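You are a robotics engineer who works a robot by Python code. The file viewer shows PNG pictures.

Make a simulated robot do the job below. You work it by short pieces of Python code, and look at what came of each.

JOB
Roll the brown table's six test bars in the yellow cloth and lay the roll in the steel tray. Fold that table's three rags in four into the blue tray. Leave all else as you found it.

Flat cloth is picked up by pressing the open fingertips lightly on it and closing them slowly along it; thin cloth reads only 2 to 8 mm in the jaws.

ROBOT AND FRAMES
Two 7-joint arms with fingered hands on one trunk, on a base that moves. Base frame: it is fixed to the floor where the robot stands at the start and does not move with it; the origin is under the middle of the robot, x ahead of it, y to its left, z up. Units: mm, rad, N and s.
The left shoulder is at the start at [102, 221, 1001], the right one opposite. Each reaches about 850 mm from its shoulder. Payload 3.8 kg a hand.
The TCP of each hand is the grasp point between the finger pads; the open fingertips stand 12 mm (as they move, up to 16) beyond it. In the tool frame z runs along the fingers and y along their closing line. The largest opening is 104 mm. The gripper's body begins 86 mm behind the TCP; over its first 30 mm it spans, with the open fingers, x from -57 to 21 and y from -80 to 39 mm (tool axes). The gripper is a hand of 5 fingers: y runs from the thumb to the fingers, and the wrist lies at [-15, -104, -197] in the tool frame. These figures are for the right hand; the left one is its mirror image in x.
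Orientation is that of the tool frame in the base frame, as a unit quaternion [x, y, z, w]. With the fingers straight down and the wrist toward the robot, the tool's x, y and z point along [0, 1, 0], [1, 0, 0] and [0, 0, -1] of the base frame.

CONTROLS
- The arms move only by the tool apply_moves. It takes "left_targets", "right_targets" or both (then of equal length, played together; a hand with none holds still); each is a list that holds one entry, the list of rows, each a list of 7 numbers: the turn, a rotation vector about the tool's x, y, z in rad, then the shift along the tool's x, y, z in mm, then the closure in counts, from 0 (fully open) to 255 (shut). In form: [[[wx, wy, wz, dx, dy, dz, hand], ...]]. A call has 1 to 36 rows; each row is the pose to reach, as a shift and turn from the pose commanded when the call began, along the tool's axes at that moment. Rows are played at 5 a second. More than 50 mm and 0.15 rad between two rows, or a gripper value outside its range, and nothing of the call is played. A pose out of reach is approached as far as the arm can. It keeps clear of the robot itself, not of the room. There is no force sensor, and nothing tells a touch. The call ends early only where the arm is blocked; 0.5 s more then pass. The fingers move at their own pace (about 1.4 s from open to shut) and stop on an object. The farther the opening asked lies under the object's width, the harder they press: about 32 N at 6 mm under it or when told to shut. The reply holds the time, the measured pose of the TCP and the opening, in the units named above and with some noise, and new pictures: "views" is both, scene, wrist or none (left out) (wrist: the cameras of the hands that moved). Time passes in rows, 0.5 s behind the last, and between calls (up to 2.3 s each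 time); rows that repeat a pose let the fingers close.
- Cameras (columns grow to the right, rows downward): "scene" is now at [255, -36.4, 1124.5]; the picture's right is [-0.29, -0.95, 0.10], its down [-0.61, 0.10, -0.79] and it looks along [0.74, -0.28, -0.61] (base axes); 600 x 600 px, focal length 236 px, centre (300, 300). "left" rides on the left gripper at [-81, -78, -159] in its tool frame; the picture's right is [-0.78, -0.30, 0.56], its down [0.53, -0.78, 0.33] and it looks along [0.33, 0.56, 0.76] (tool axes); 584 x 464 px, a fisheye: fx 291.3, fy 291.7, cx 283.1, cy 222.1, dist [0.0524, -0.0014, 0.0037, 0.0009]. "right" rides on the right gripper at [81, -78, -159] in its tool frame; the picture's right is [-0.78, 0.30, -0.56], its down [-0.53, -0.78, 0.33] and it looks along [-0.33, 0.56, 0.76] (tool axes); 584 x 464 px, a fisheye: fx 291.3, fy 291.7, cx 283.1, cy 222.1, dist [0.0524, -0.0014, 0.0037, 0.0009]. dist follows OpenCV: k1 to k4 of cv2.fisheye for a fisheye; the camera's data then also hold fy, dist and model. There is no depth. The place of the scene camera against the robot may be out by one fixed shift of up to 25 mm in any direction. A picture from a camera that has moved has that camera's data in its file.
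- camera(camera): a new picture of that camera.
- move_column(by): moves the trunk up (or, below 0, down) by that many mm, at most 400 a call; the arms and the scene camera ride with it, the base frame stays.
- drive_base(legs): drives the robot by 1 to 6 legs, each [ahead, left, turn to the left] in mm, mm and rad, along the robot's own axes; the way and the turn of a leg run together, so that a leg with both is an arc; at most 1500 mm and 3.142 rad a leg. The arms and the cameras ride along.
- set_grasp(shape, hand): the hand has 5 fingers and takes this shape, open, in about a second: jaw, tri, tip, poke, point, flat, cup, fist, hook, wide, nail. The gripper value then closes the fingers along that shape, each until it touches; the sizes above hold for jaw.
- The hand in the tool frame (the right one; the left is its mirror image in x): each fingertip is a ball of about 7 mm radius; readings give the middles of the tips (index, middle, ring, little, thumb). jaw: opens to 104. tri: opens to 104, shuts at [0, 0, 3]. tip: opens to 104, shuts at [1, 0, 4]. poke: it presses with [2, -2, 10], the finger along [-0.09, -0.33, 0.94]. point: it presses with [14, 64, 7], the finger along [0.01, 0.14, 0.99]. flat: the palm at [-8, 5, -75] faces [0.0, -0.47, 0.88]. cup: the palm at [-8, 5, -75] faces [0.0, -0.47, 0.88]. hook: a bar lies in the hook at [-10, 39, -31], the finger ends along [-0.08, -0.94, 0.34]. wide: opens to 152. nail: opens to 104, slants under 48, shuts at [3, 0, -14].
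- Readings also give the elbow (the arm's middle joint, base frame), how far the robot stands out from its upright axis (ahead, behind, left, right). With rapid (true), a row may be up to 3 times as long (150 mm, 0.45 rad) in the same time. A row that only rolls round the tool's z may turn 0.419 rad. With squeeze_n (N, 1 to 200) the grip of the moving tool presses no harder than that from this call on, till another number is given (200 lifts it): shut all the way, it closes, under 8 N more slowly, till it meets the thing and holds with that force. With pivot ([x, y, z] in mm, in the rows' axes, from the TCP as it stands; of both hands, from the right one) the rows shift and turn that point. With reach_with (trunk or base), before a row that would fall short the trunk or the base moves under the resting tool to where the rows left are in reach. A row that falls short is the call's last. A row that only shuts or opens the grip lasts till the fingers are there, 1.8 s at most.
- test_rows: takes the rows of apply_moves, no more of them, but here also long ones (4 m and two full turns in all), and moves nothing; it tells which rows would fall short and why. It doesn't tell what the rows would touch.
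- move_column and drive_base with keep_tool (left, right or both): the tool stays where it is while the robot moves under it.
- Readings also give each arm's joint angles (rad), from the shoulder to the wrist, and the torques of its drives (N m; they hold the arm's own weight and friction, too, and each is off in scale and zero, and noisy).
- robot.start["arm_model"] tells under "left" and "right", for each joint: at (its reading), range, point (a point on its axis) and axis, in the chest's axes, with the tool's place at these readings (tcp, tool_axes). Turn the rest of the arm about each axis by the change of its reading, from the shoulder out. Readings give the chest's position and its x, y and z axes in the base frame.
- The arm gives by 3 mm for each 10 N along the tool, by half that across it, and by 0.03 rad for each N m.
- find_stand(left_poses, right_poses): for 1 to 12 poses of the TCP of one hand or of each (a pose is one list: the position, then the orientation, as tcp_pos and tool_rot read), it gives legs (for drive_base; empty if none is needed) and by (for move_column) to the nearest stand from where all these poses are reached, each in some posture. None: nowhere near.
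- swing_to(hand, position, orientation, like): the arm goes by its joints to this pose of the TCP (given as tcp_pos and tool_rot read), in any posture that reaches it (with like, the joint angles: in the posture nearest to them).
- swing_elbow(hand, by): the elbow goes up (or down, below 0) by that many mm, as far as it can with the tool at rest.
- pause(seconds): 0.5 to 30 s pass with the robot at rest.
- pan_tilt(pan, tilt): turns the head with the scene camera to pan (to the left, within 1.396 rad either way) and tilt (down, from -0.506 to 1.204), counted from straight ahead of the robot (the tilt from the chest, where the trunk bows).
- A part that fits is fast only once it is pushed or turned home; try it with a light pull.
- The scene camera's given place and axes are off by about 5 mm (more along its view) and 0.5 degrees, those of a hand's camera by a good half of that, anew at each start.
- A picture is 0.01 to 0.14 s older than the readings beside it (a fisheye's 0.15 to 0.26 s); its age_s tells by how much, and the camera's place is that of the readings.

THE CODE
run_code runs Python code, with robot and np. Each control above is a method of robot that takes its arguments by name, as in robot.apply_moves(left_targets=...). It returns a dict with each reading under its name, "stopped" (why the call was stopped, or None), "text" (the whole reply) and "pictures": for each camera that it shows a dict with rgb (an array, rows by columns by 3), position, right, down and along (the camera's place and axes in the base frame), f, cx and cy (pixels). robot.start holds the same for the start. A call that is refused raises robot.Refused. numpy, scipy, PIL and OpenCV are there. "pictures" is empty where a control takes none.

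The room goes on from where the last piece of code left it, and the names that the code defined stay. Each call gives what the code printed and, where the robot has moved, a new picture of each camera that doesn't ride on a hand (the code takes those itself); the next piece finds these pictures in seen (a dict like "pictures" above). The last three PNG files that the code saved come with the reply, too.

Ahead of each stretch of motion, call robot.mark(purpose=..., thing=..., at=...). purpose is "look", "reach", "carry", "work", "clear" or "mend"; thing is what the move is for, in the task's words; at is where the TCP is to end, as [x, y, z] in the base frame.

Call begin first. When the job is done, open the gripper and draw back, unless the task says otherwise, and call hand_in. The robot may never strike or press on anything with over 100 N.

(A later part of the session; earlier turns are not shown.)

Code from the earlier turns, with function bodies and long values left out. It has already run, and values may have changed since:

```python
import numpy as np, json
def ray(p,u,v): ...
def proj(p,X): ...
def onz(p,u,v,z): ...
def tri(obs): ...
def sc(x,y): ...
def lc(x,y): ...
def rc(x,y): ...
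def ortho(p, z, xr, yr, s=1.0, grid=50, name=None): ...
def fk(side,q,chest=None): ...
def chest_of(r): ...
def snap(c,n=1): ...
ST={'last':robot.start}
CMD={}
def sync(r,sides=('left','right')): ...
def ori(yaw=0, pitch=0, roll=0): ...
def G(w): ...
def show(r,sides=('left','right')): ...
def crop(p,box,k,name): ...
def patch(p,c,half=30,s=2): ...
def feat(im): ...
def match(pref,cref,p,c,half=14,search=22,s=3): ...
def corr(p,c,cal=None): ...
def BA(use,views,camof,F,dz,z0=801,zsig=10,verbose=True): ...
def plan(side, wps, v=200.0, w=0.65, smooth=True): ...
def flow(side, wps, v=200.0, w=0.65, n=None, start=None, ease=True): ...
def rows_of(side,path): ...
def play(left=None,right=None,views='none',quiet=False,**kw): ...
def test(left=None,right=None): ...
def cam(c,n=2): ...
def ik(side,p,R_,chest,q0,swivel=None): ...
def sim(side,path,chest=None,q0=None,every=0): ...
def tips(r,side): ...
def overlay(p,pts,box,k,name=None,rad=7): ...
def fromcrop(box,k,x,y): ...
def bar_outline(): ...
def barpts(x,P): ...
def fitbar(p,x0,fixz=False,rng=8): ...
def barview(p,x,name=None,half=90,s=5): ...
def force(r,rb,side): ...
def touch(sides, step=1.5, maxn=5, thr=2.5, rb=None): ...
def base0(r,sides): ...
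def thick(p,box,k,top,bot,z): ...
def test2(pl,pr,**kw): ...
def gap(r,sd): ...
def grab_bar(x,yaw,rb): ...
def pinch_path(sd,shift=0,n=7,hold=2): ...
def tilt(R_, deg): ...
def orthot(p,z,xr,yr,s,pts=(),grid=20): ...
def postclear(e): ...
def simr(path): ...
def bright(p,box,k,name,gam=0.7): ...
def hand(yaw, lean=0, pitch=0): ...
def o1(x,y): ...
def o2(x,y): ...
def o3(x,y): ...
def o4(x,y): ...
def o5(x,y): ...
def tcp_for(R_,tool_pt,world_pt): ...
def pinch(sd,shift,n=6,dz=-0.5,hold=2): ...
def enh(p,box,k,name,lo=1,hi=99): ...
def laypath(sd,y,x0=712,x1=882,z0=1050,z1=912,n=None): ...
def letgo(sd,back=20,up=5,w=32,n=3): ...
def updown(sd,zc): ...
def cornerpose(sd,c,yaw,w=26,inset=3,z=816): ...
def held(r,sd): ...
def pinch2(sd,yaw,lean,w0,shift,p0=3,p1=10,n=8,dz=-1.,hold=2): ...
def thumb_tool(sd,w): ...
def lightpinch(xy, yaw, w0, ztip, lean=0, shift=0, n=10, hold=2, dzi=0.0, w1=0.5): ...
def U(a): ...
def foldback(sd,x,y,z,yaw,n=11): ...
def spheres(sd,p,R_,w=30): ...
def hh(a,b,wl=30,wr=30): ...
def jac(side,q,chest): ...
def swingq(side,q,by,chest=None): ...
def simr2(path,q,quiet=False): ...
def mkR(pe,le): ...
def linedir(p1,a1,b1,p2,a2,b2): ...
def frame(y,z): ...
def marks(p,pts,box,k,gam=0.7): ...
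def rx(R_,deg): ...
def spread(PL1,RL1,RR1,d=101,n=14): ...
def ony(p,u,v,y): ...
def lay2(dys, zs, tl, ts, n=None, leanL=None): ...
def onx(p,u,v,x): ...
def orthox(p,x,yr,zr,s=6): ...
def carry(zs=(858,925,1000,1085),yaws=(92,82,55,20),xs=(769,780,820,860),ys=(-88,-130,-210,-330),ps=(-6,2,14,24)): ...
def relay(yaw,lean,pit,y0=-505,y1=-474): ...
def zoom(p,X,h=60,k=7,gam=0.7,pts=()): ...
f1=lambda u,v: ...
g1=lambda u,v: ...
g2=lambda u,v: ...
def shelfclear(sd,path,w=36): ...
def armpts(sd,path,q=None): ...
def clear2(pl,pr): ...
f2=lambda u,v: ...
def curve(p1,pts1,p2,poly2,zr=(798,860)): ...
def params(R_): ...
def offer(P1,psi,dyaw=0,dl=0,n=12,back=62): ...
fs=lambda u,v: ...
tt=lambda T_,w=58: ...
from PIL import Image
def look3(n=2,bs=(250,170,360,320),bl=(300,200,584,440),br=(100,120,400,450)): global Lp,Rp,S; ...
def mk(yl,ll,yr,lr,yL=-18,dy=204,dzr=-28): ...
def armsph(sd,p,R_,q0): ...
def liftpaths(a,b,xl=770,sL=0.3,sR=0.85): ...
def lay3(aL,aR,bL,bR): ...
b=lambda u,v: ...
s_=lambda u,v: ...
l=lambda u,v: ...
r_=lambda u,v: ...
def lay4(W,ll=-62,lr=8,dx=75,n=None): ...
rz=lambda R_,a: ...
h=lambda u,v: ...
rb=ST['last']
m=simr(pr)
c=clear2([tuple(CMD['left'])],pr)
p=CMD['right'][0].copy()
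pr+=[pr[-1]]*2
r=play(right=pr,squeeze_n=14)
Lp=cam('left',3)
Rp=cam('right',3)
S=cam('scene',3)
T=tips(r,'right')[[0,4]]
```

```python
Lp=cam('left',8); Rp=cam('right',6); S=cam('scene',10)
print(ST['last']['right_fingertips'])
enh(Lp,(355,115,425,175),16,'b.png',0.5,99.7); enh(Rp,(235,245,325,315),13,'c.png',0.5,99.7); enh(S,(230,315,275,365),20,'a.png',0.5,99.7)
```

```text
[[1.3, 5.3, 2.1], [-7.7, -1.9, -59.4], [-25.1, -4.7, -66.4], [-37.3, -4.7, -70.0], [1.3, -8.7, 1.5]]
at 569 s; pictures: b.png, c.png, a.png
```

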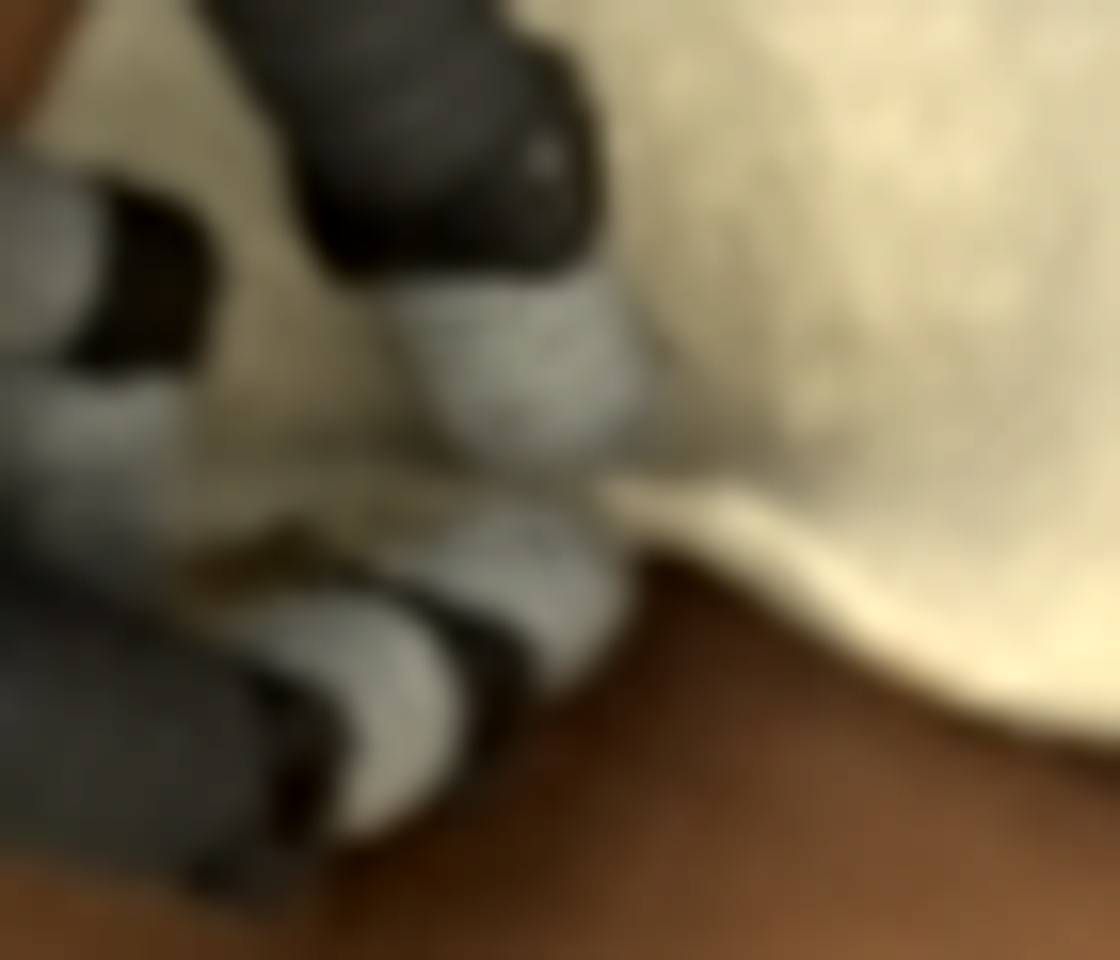

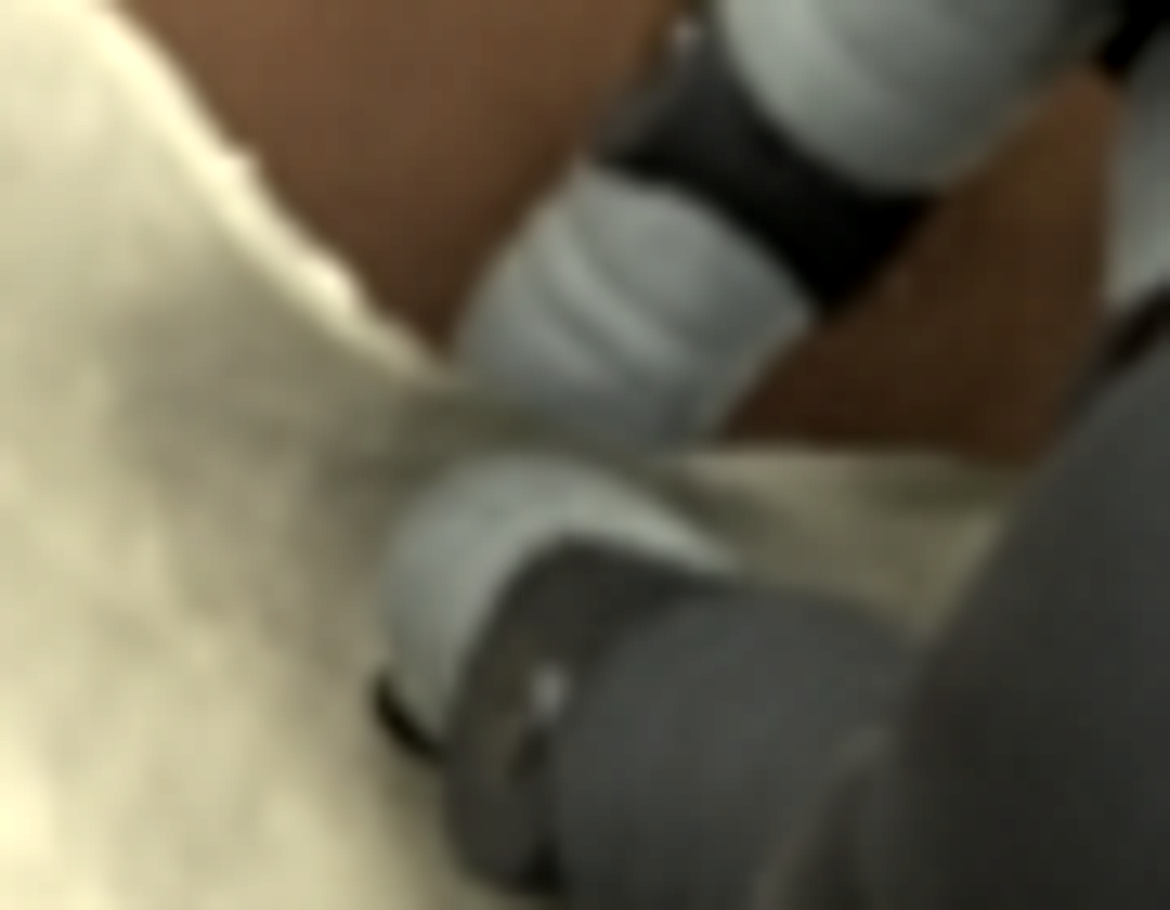

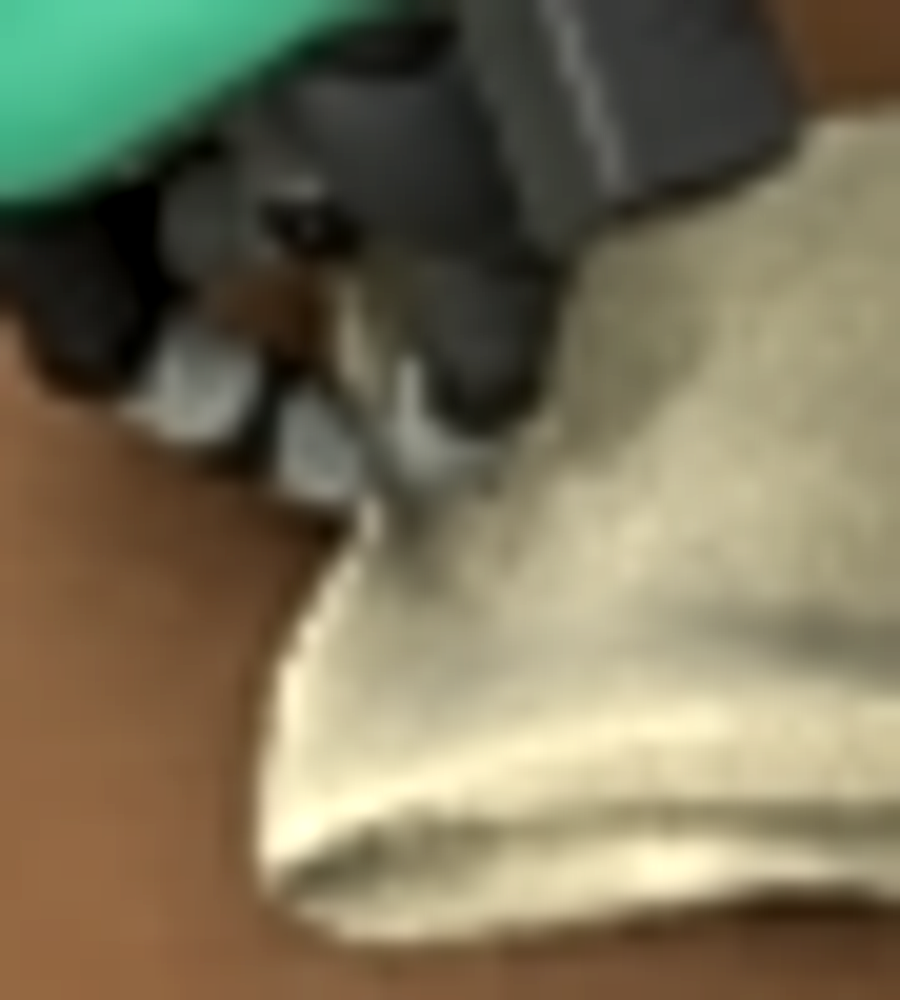

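```python
robot.mark(purpose='mend',thing='cream rag',at=[735,-49,813])
pr=plan('right',[dict(p=[735,-45,822],g=G(14),n=2),dict(p=[735,-48,828],R=hand(90,0,-2.5),g=G(38),n=2),dict(p=[735,-48,819],n=2),dict(p=[735,-48,814.5],n=1)])
r=play(right=pr)
res=touch('right',step=1.3,maxn=4,thr=2.4,rb=rb); print(res,CMD['right'][0])
r=ST['last']; Lp=cam('left',3); Rp=cam('right',3); T=tips(r,'right')[[0,4]]; print(T)
crop(Lp,(310,20,500,200),6,'b.png'); crop(Rp,(100,180,360,430),4,'c.png')
```

```text
t 570.8 stopped None base [253.9, -176.8, 0.202] chest [244.4, -178.8, 1230.0] out [570.0, 360.0, 540.0, 340.0]
  right [736.5 -48.8 813. ] err [ 1.5 -0.8 -1.5] [-0.004, -0.0, -0.0] w 37.6 elbow [529.1, -388.0, 1014.2] q [0.742, 0.213, -0.822, 1.281, 1.011, -1.187, -0.756]
   right z 814.5 F 0.5 +- 0.6 give 0.2 -> 0.5
   right z 813.2 F 0.4 +- 0.6 give -0.4 -> 0.1
   right z 811.9 F 1.8 +- 0.6 give 0.1 -> 1.5
   right z 810.6 F 2.4 +- 0.6 give 1.4 -> 2.8
{'right': np.float64(811.4355909583435)} [735.  -48.  810.6]
[[737.   -22.78 805.51]
 [736.6  -75.5  808.43]]
at 572 s; pictures: scene, b.png, c.png
```

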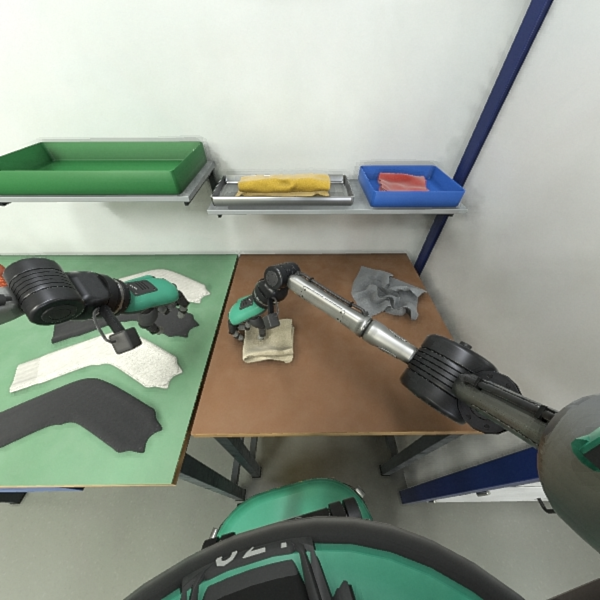

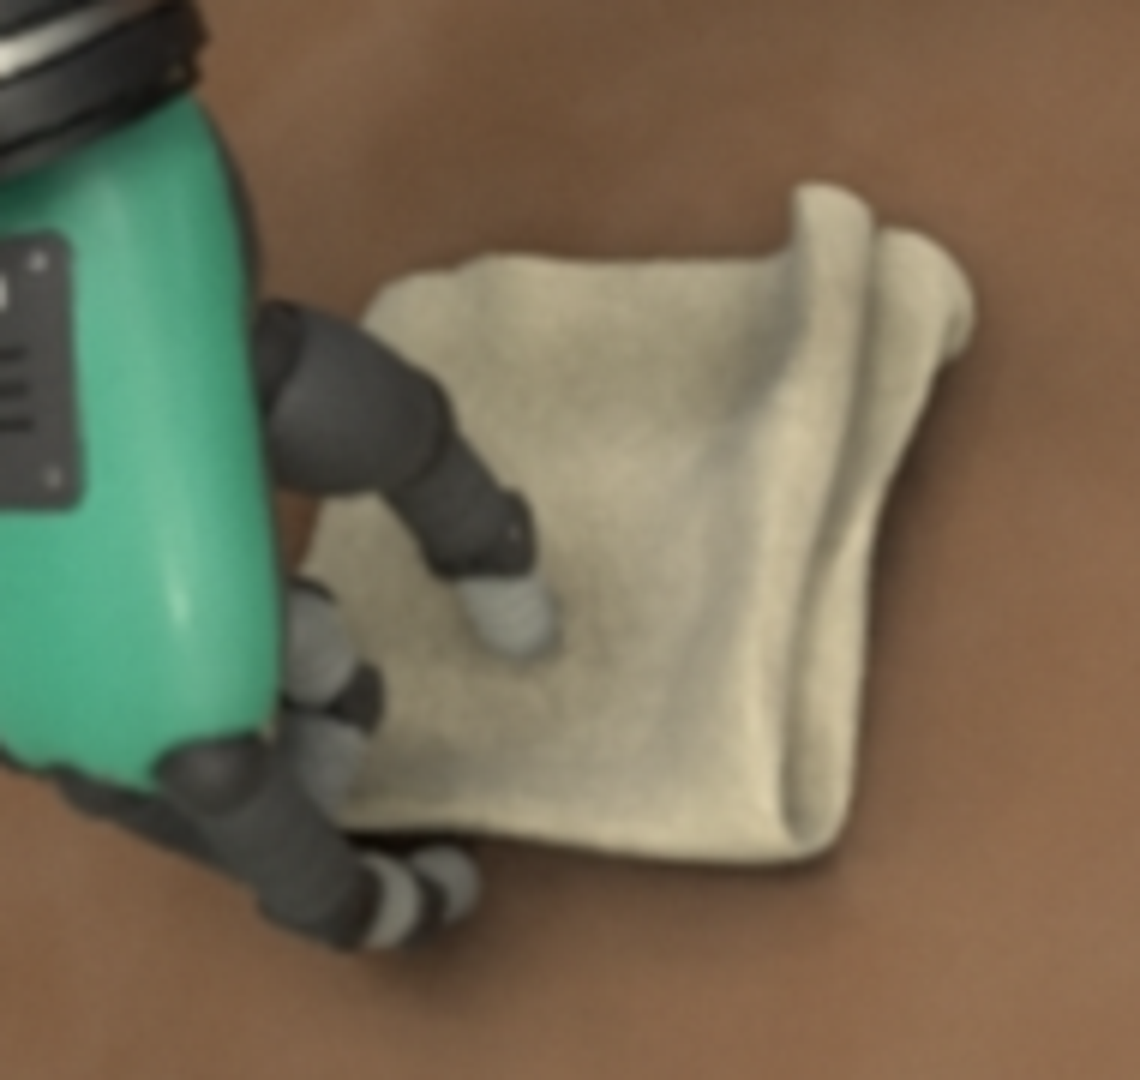

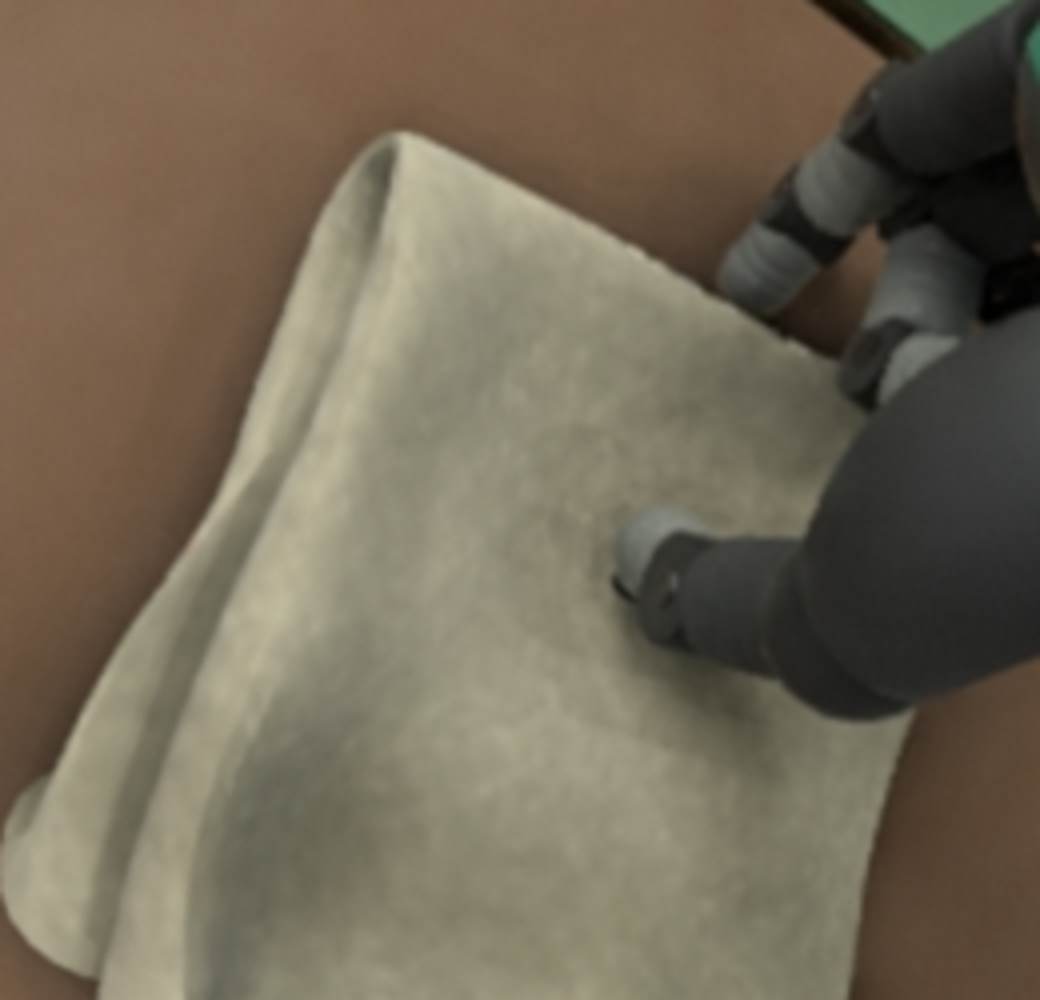

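```python
p=CMD['right'][0].copy(); pr=[]
for t in np.linspace(0,1,10)[1:]:
    k=min(1,t*4.5)
    pr.append((p+[0,-17.0*t,-0.7*k+1.2*max(0,t-0.6)/0.4],hand(90,0,-2.5+2*k-3*max(0,t-0.6)/0.4),G(38+(0.5-38)*t)))
pr+=[pr[-1]]*2
r=play(right=pr,squeeze_n=14); print(held(r,'right'),force(r,rb,'right'),r['right_fingertips'])
Lp=cam('left',3); Rp=cam('right',3); S=cam('scene',3); T=tips(r,'right')[[0,4]]; print(T)
crop(Lp,(310,20,500,200),6,'b.png'); crop(Rp,(60,160,360,464),4,'c.png'); ortho(S,810,(620,900),(-260,60),3.5,20,'a.png')
```

```text
t 574.5 stopped None base [253.9, -176.8, 0.202] chest [244.3, -178.7, 1230.0] out [560.0, 360.0, 540.0, 350.0]
  right [736.4 -65.1 809.6] err [ 1.4 -0.1 -1.5] [-0.001, -0.004, 0.0] w 11.2 elbow [527.1, -399.0, 1011.7] q [0.726, 0.25, -0.819, 1.314, 1.011, -1.199, -0.757]
13.9 (2.6507470756736944, 0.6210968741025054) [[0.2, 7.3, 1.4], [-8.5, -1.5, -59.2], [-24.7, -4.4, -65.9], [-37.4, -6.3, -70.6], [0.1, -6.6, 1.3]]
[[736.21 -57.9  807.76]
 [736.3  -71.77 808.7 ]]
at 575 s; pictures: scene, b.png, c.png, a.png
```

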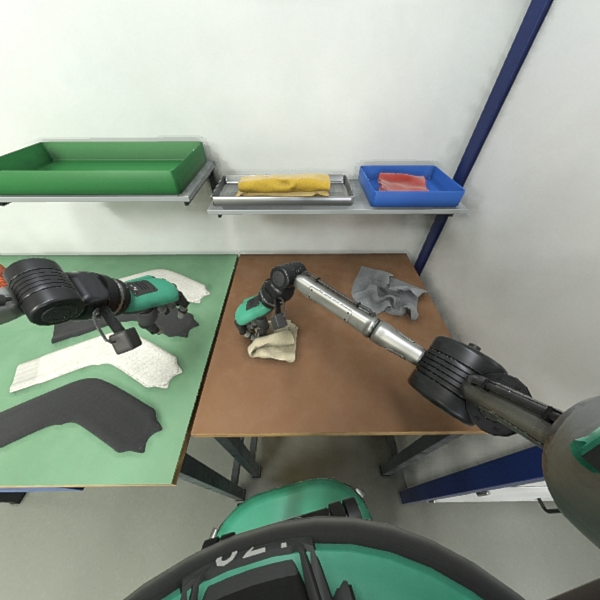

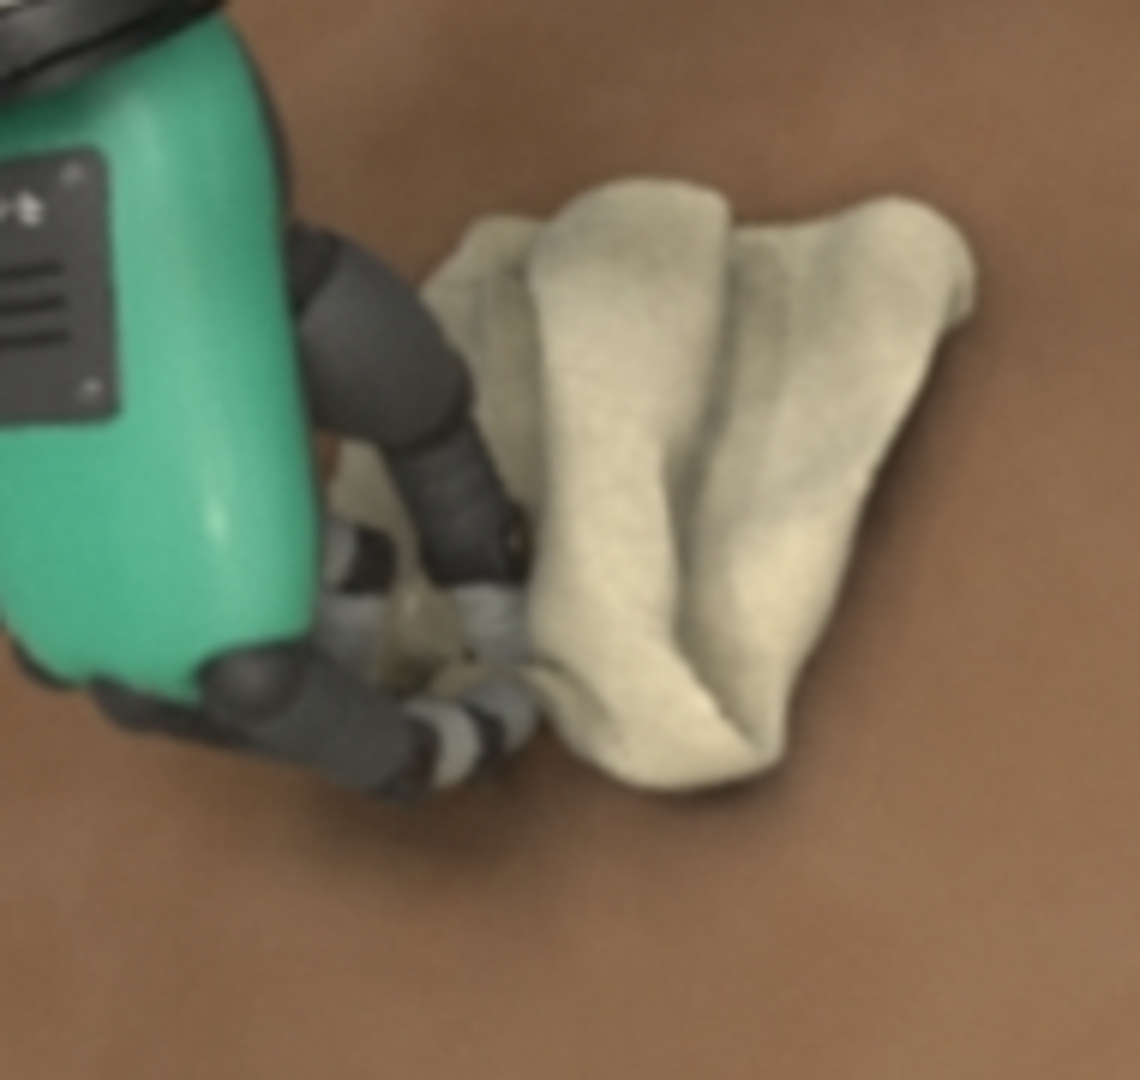

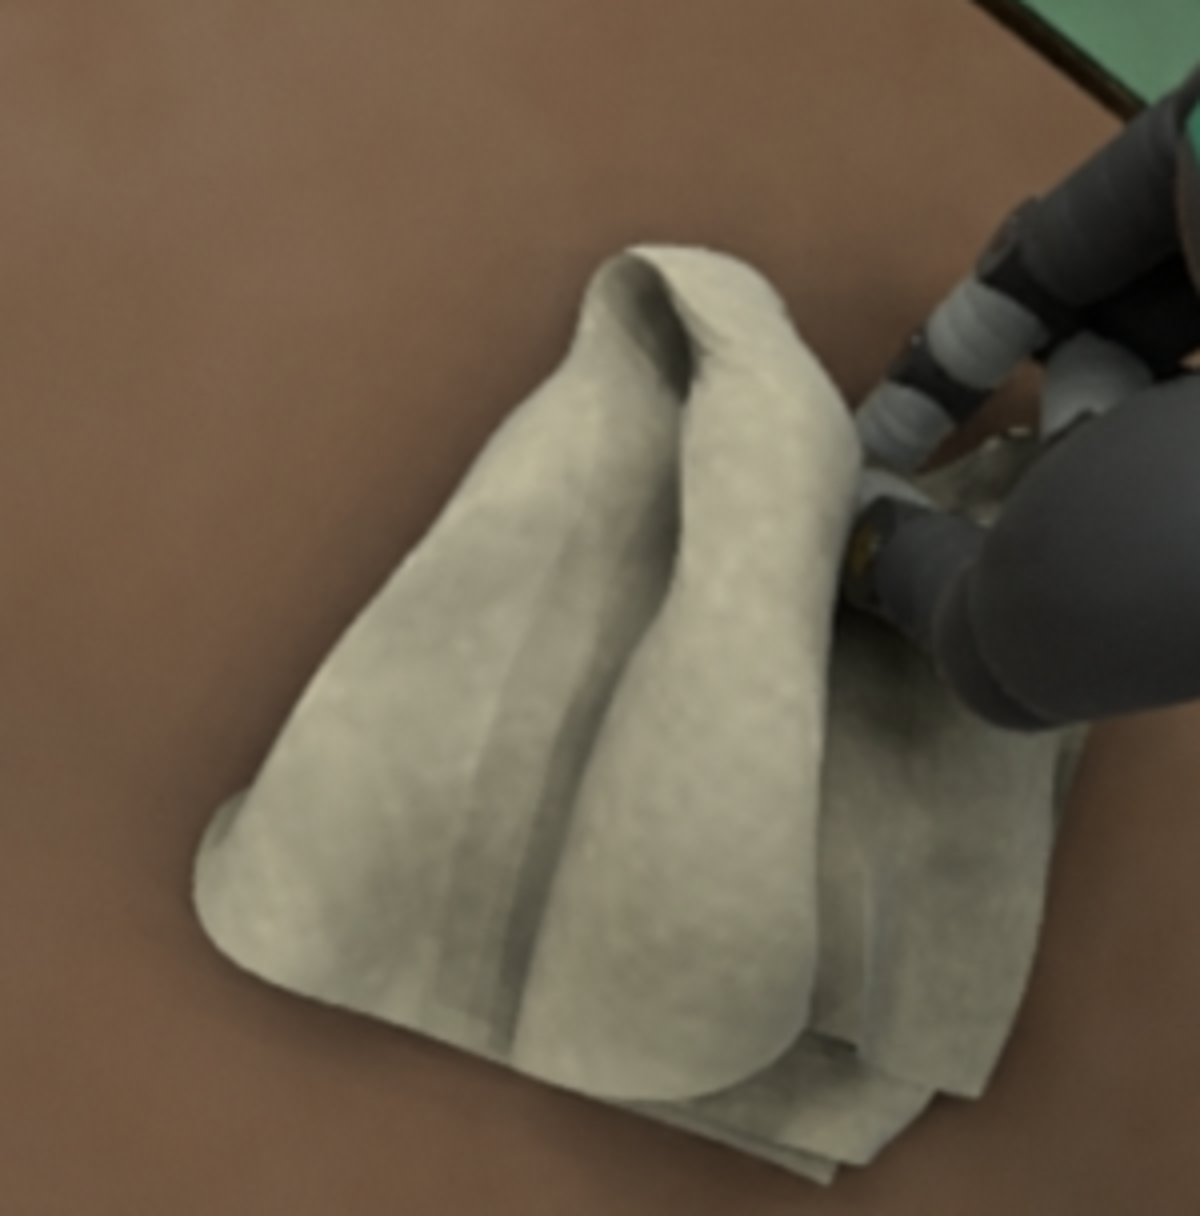

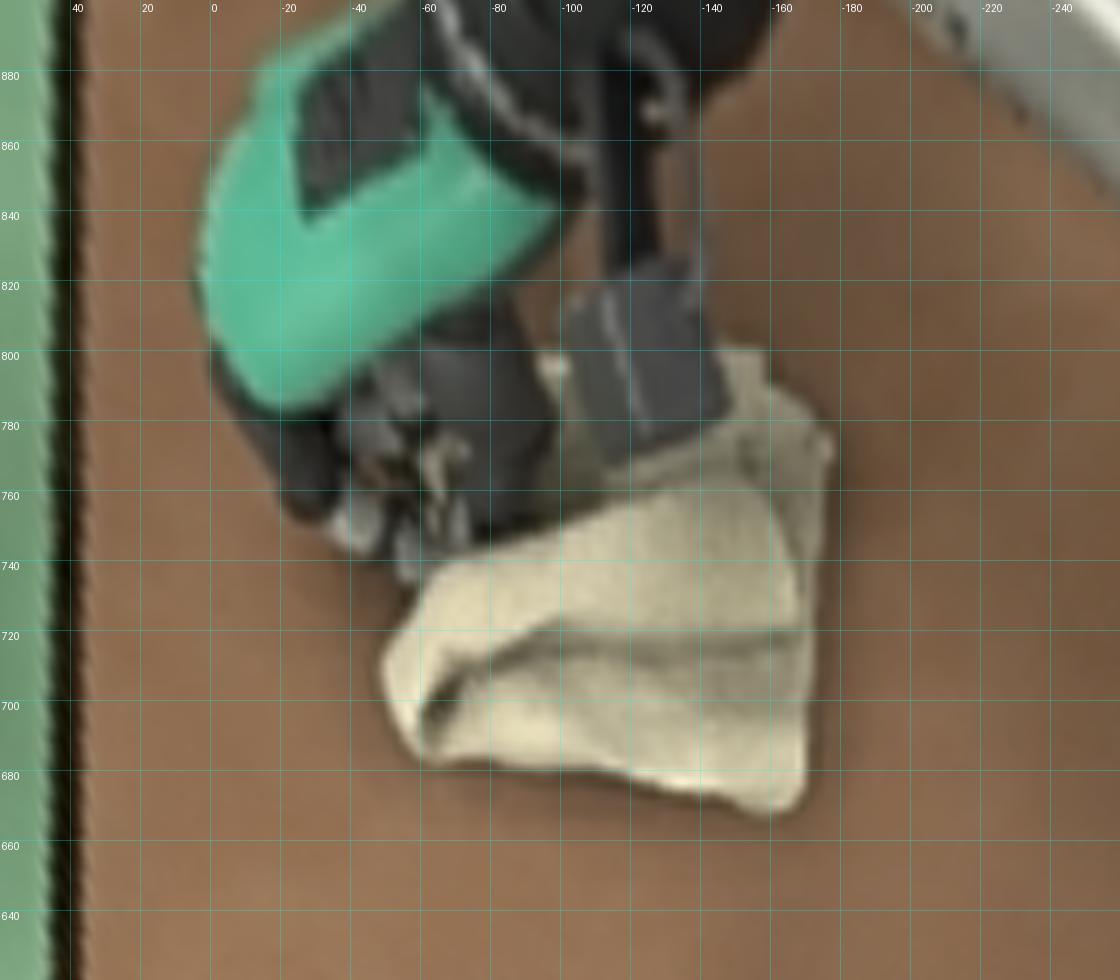

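```python
pr=flow('right',[dict(p=[737,-72,850],R=hand(90,0,-2),t=0.55),dict(p=[750,-105,930],R=hand(85,0,0),t=0.8),dict(p=[765,-135,975],R=hand(75,0,0),t=0.6)],v=120)
m=simr(pr)
robot.mark(purpose='carry',thing='cream rag',at=[765,-135,975])
r=play(right=pr); print(held(r,'right'))
S=cam('scene',1);Lp=cam('left',1);Rp=cam('right',1)
crop(S,(220,220,360,360),7,'a.png'); Image.fromarray(Lp['rgb']).resize((1168,928),Image.LANCZOS).save('b.png');Image.fromarray(Rp['rgb']).resize((1168,928),Image.LANCZOS).save('c.png')
```

```text
post clearance of the elbow centre 162 at [ 544.18 -460.26 1044.05] end elbow [ 544.18 -460.26 1044.05] q [0.8, 0.46, -0.61, 1.7, 1.07, -1.44, -0.38] err 0.0
t 577.0 stopped None base [253.9, -176.7, 0.202] chest [244.4, -179.1, 1230.0] out [580.0, 360.0, 540.0, 420.0]
  right [ 766.1 -135.6  972.9] err [ 1.1 -0.6 -2.1] [-0.002, -0.002, -0.001] w 11.2 elbow [543.0, -461.0, 1043.0] q [0.792, 0.461, -0.604, 1.702, 1.068, -1.431, -0.387]
13.9
at 578 s; pictures: scene, a.png, b.png, c.png
```

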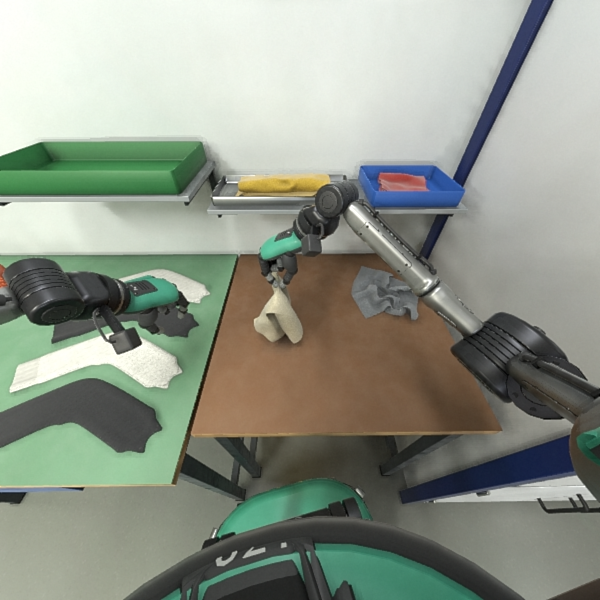

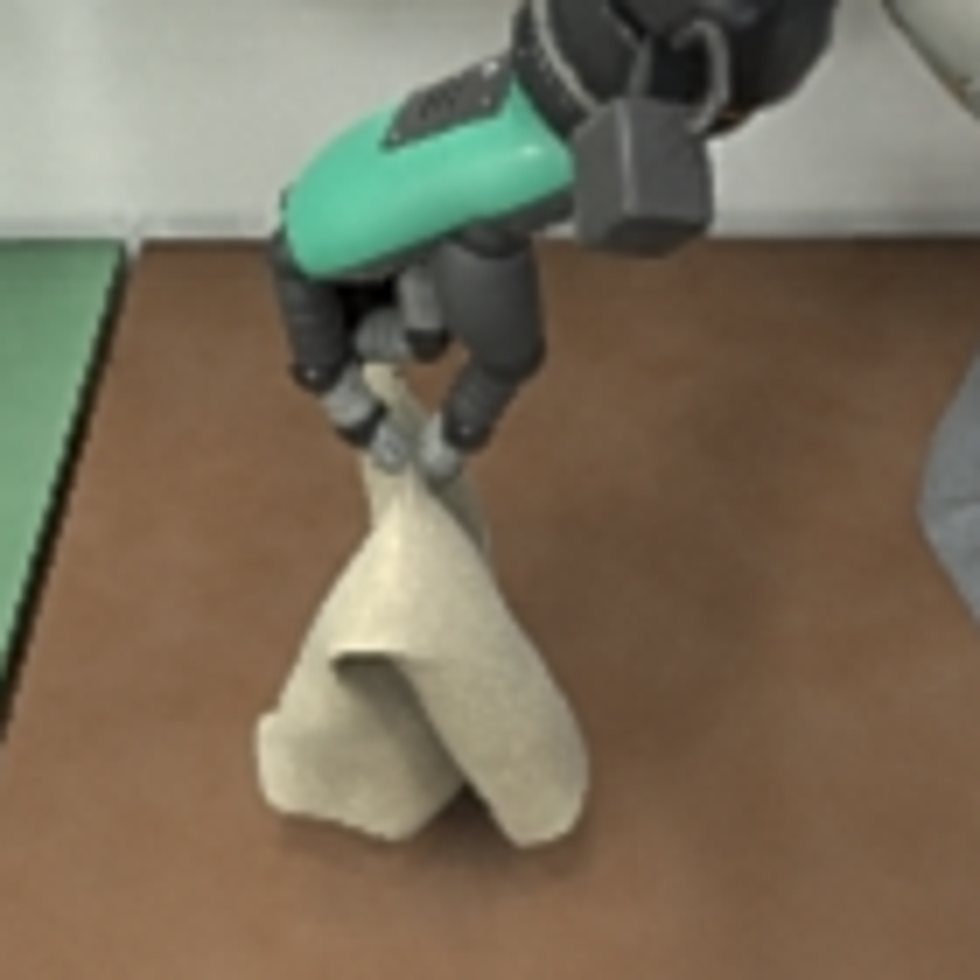

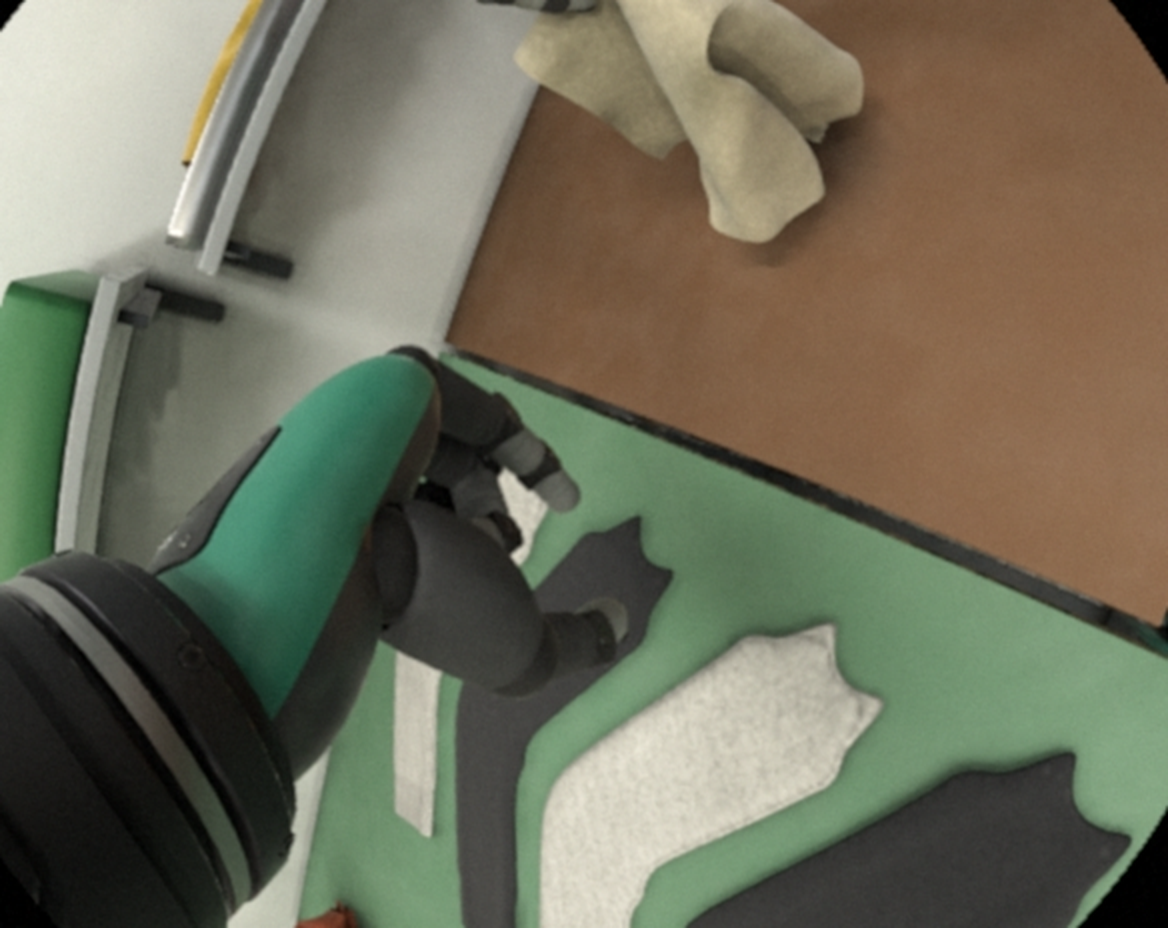

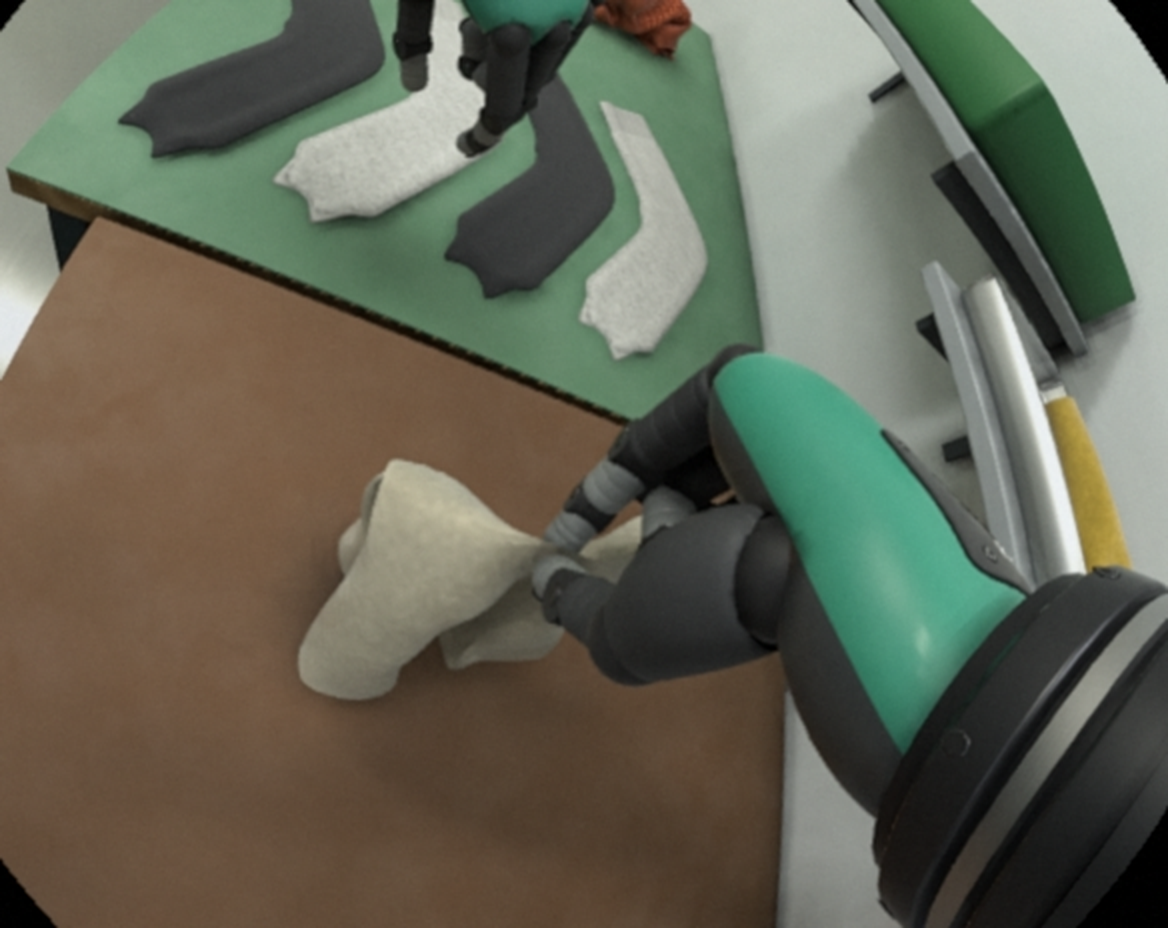

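```python
cam('scene',1); S=cam('scene',8);Lp=cam('left',4);Rp=cam('right',4)
enh(S,(245,265,315,350),12,'a.png',0.5,99.7); enh(Lp,(235,0,445,135),6,'b.png',0.5,99.7); enh(Rp,(135,215,340,365),6,'c.png',0.5,99.7)
print(Lp['position'],Rp['position'])
```

```text
[ 555.24   38.22 1076.97] [ 667.68 -187.18 1131.92]
at 578 s; pictures: a.png, b.png, c.png
```

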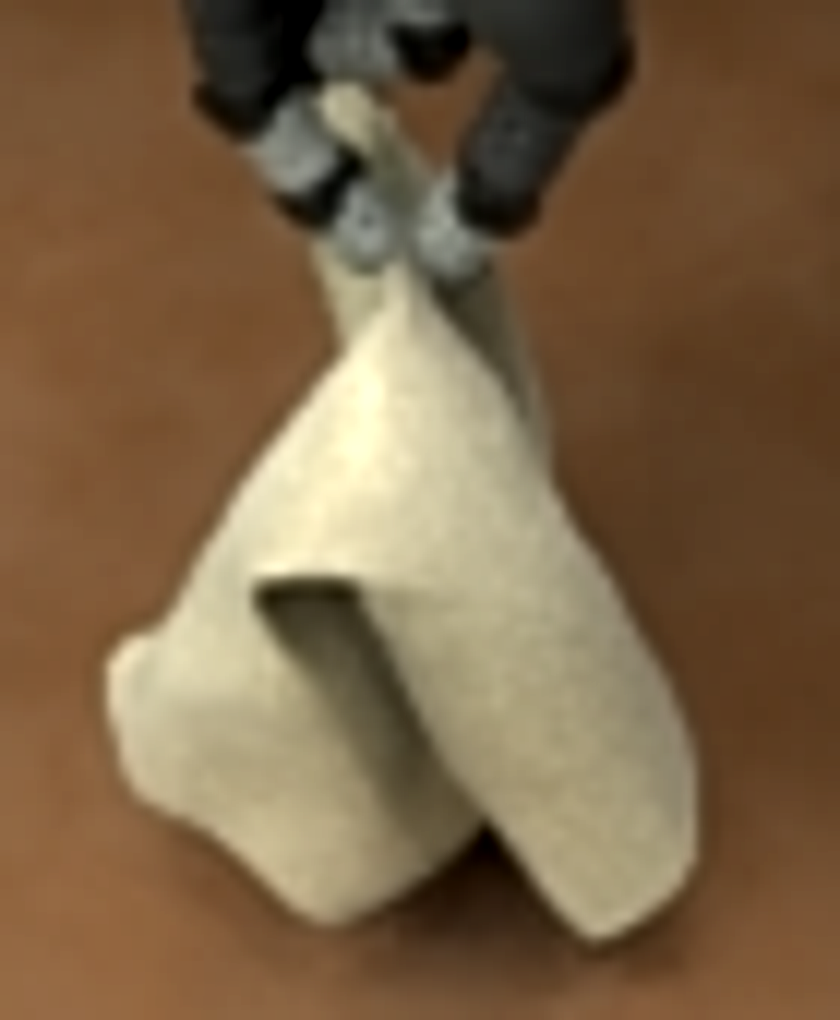

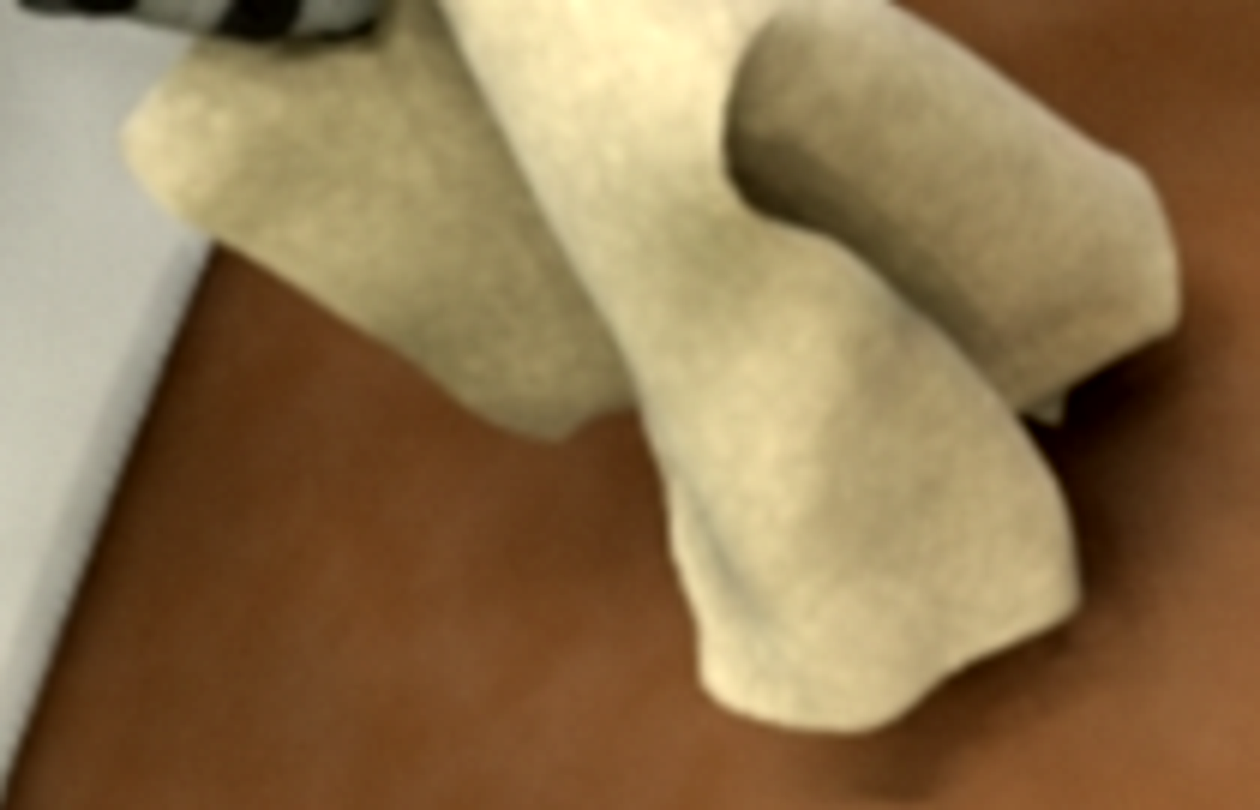

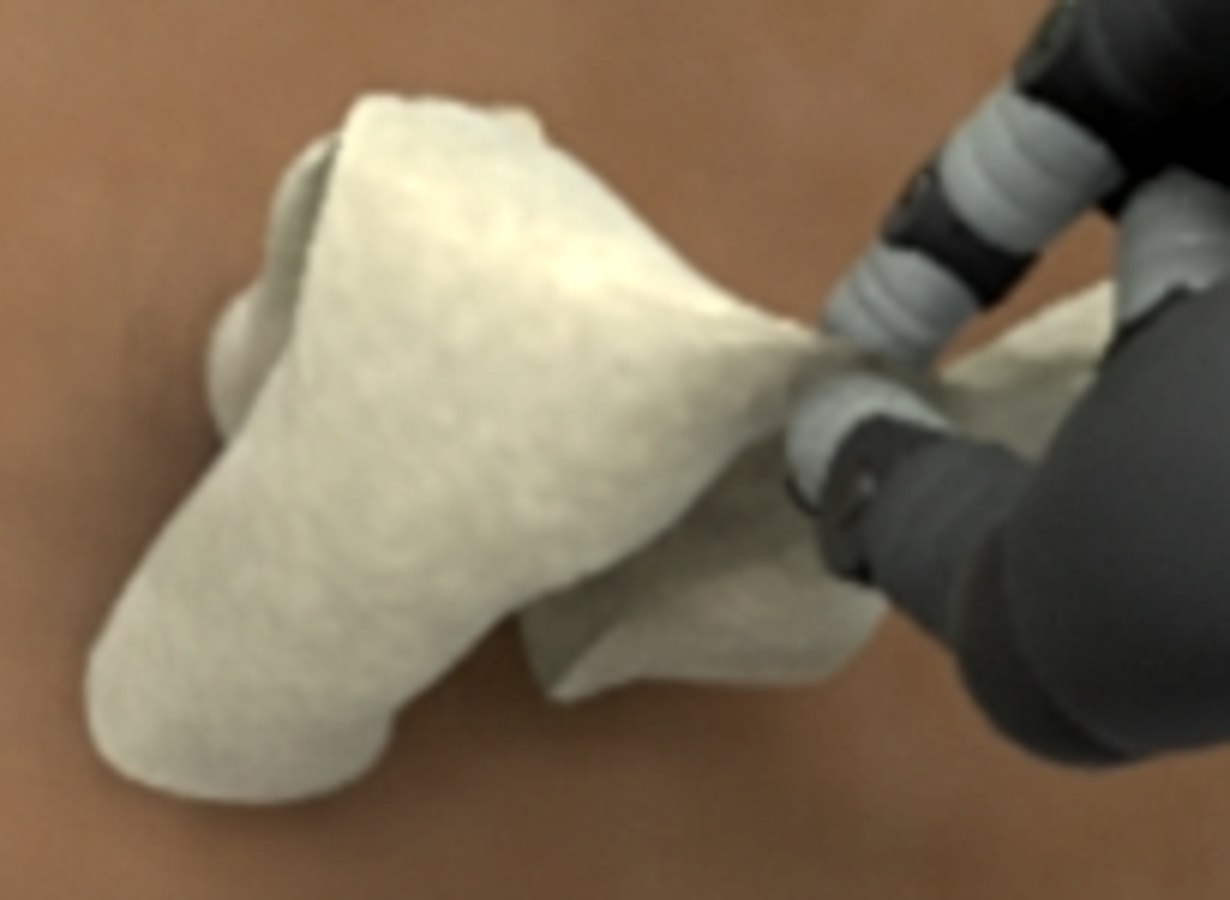

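```python
s_=lambda u,v:(245+u/12-0.5,265+v/12-0.5); l=lambda u,v:(235+u/6-0.5,v/6-0.5); r_=lambda u,v:(135+u/6-0.5,215+v/6-0.5)
print('top lobe',tri([(S,*s_(598,940)),(Lp,*l(1178,325))]))
print('bottom lobe',tri([(S,*s_(330,925)),(Lp,*l(1080,605))]))
print('bottom lobe left',tri([(S,*s_(110,670)),(Lp,*l(703,685))]), tri([(S,*s_(135,795)),(Lp,*l(870,730))]))
print('centre',tri([(S,*s_(255,590)),(Rp,*r_(360,97))]),tri([(S,*s_(360,580)),(Rp,*r_(310,270))]))
print('far crest',tri([(S,*s_(335,90)),(Lp,*l(122,140))]))
for a,nm in (((1055,425),'low corner'),((555,440),'far low')):
    print(nm,[(np.round(onz(Lp,*l(*a),z)).tolist(),np.round((proj(Rp,onz(Lp,*l(*a),z))-[135,215]+.5)*6).tolist()) for z in (803,830,860,890)])
print('R corner',[(np.round(onz(Rp,*r_(560,702),z)).tolist(),np.round((proj(Lp,onz(Rp,*r_(560,702),z))-[235,0]+.5)*6).tolist()) for z in (803,830,860,890)])
```

```text
top lobe (array([ 722.54, -169.21,  806.78]), [1.8, 1.8])
bottom lobe (array([ 732.58, -109.68,  798.9 ]), [1.6, 1.6])
bottom lobe left (array([767.78, -63.78, 850.6 ]), [1.4, 1.4]) (array([750.61, -68.07, 825.33]), [0.5, 0.5])
centre (array([ 711.08, -108.39,  942.93]), [1.3, 1.3]) (array([ 710.19, -129.12,  945.  ]), [0.7, 0.7])
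far crest (array([ 824.04, -117.25,  966.73]), [2.4, 2.4])
low corner [([745.0, -148.0, 803.0], [260.0, 583.0]), ([726.0, -130.0, 830.0], [216.0, 445.0]), ([705.0, -109.0, 860.0], [162.0, 260.0]), ([685.0, -89.0, 890.0], [104.0, 38.0])]
far low [([891.0, -154.0, 803.0], [904.0, 734.0]), ([858.0, -135.0, 830.0], [853.0, 619.0]), ([821.0, -114.0, 860.0], [784.0, 460.0]), ([784.0, -93.0, 890.0], [699.0, 259.0])]
R corner [([808.0, -159.0, 803.0], [818.0, 397.0]), ([797.0, -161.0, 830.0], [794.0, 316.0]), ([784.0, -164.0, 860.0], [762.0, 214.0]), ([771.0, -166.0, 890.0], [724.0, 98.0])]
at 578 s; pictures: none, as the robot has not moved
```

```python
pr=flow('right',[dict(p=[785,-145,1040],R=hand(76,5),t=0.6),dict(p=[795,-150,1095],R=hand(78,15),t=0.6)],v=130)
m=simr(pr); print(shelfclear('right',pr,2),clear2([tuple(CMD['left'])],pr))
if m>110:
    robot.mark(purpose='mend',thing='cream rag',at=[795,-150,1095])
    r=play(right=pr); print(held(r,'right'))
    S=cam('scene',1);Lp=cam('left',1);Rp=cam('right',1)
    crop(S,(220,190,360,360),6,'a.png'); Image.fromarray(Lp['rgb']).resize((1168,928),Image.LANCZOS).save('b.png');Image.fromarray(Rp['rgb']).resize((1168,928),Image.LANCZOS).save('c.png')
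```

```text
post clearance of the elbow centre 163 at [ 552.27 -459.03 1053.17] end elbow [ 579.38 -457.98 1094.8 ] q [1.03, 0.48, -0.59, 1.77, 1.04, -1.56, -0.42] err 0.0
80 ([146, 156, 163, 169, 176, 183], -519)
t 580.0 stopped None base [253.9, -176.8, 0.202] chest [244.3, -178.8, 1230.0] out [580.0, 360.0, 540.0, 420.0]
  right [ 795.6 -150.9 1093.7] err [ 0.6 -0.9 -1.3] [0.003, 0.001, -0.002] w 11.2 elbow [579.1, -458.1, 1094.9] q [1.026, 0.478, -0.588, 1.77, 1.045, -1.562, -0.422]
13.1
at 581 s; pictures: scene, a.png, b.png, c.png
```

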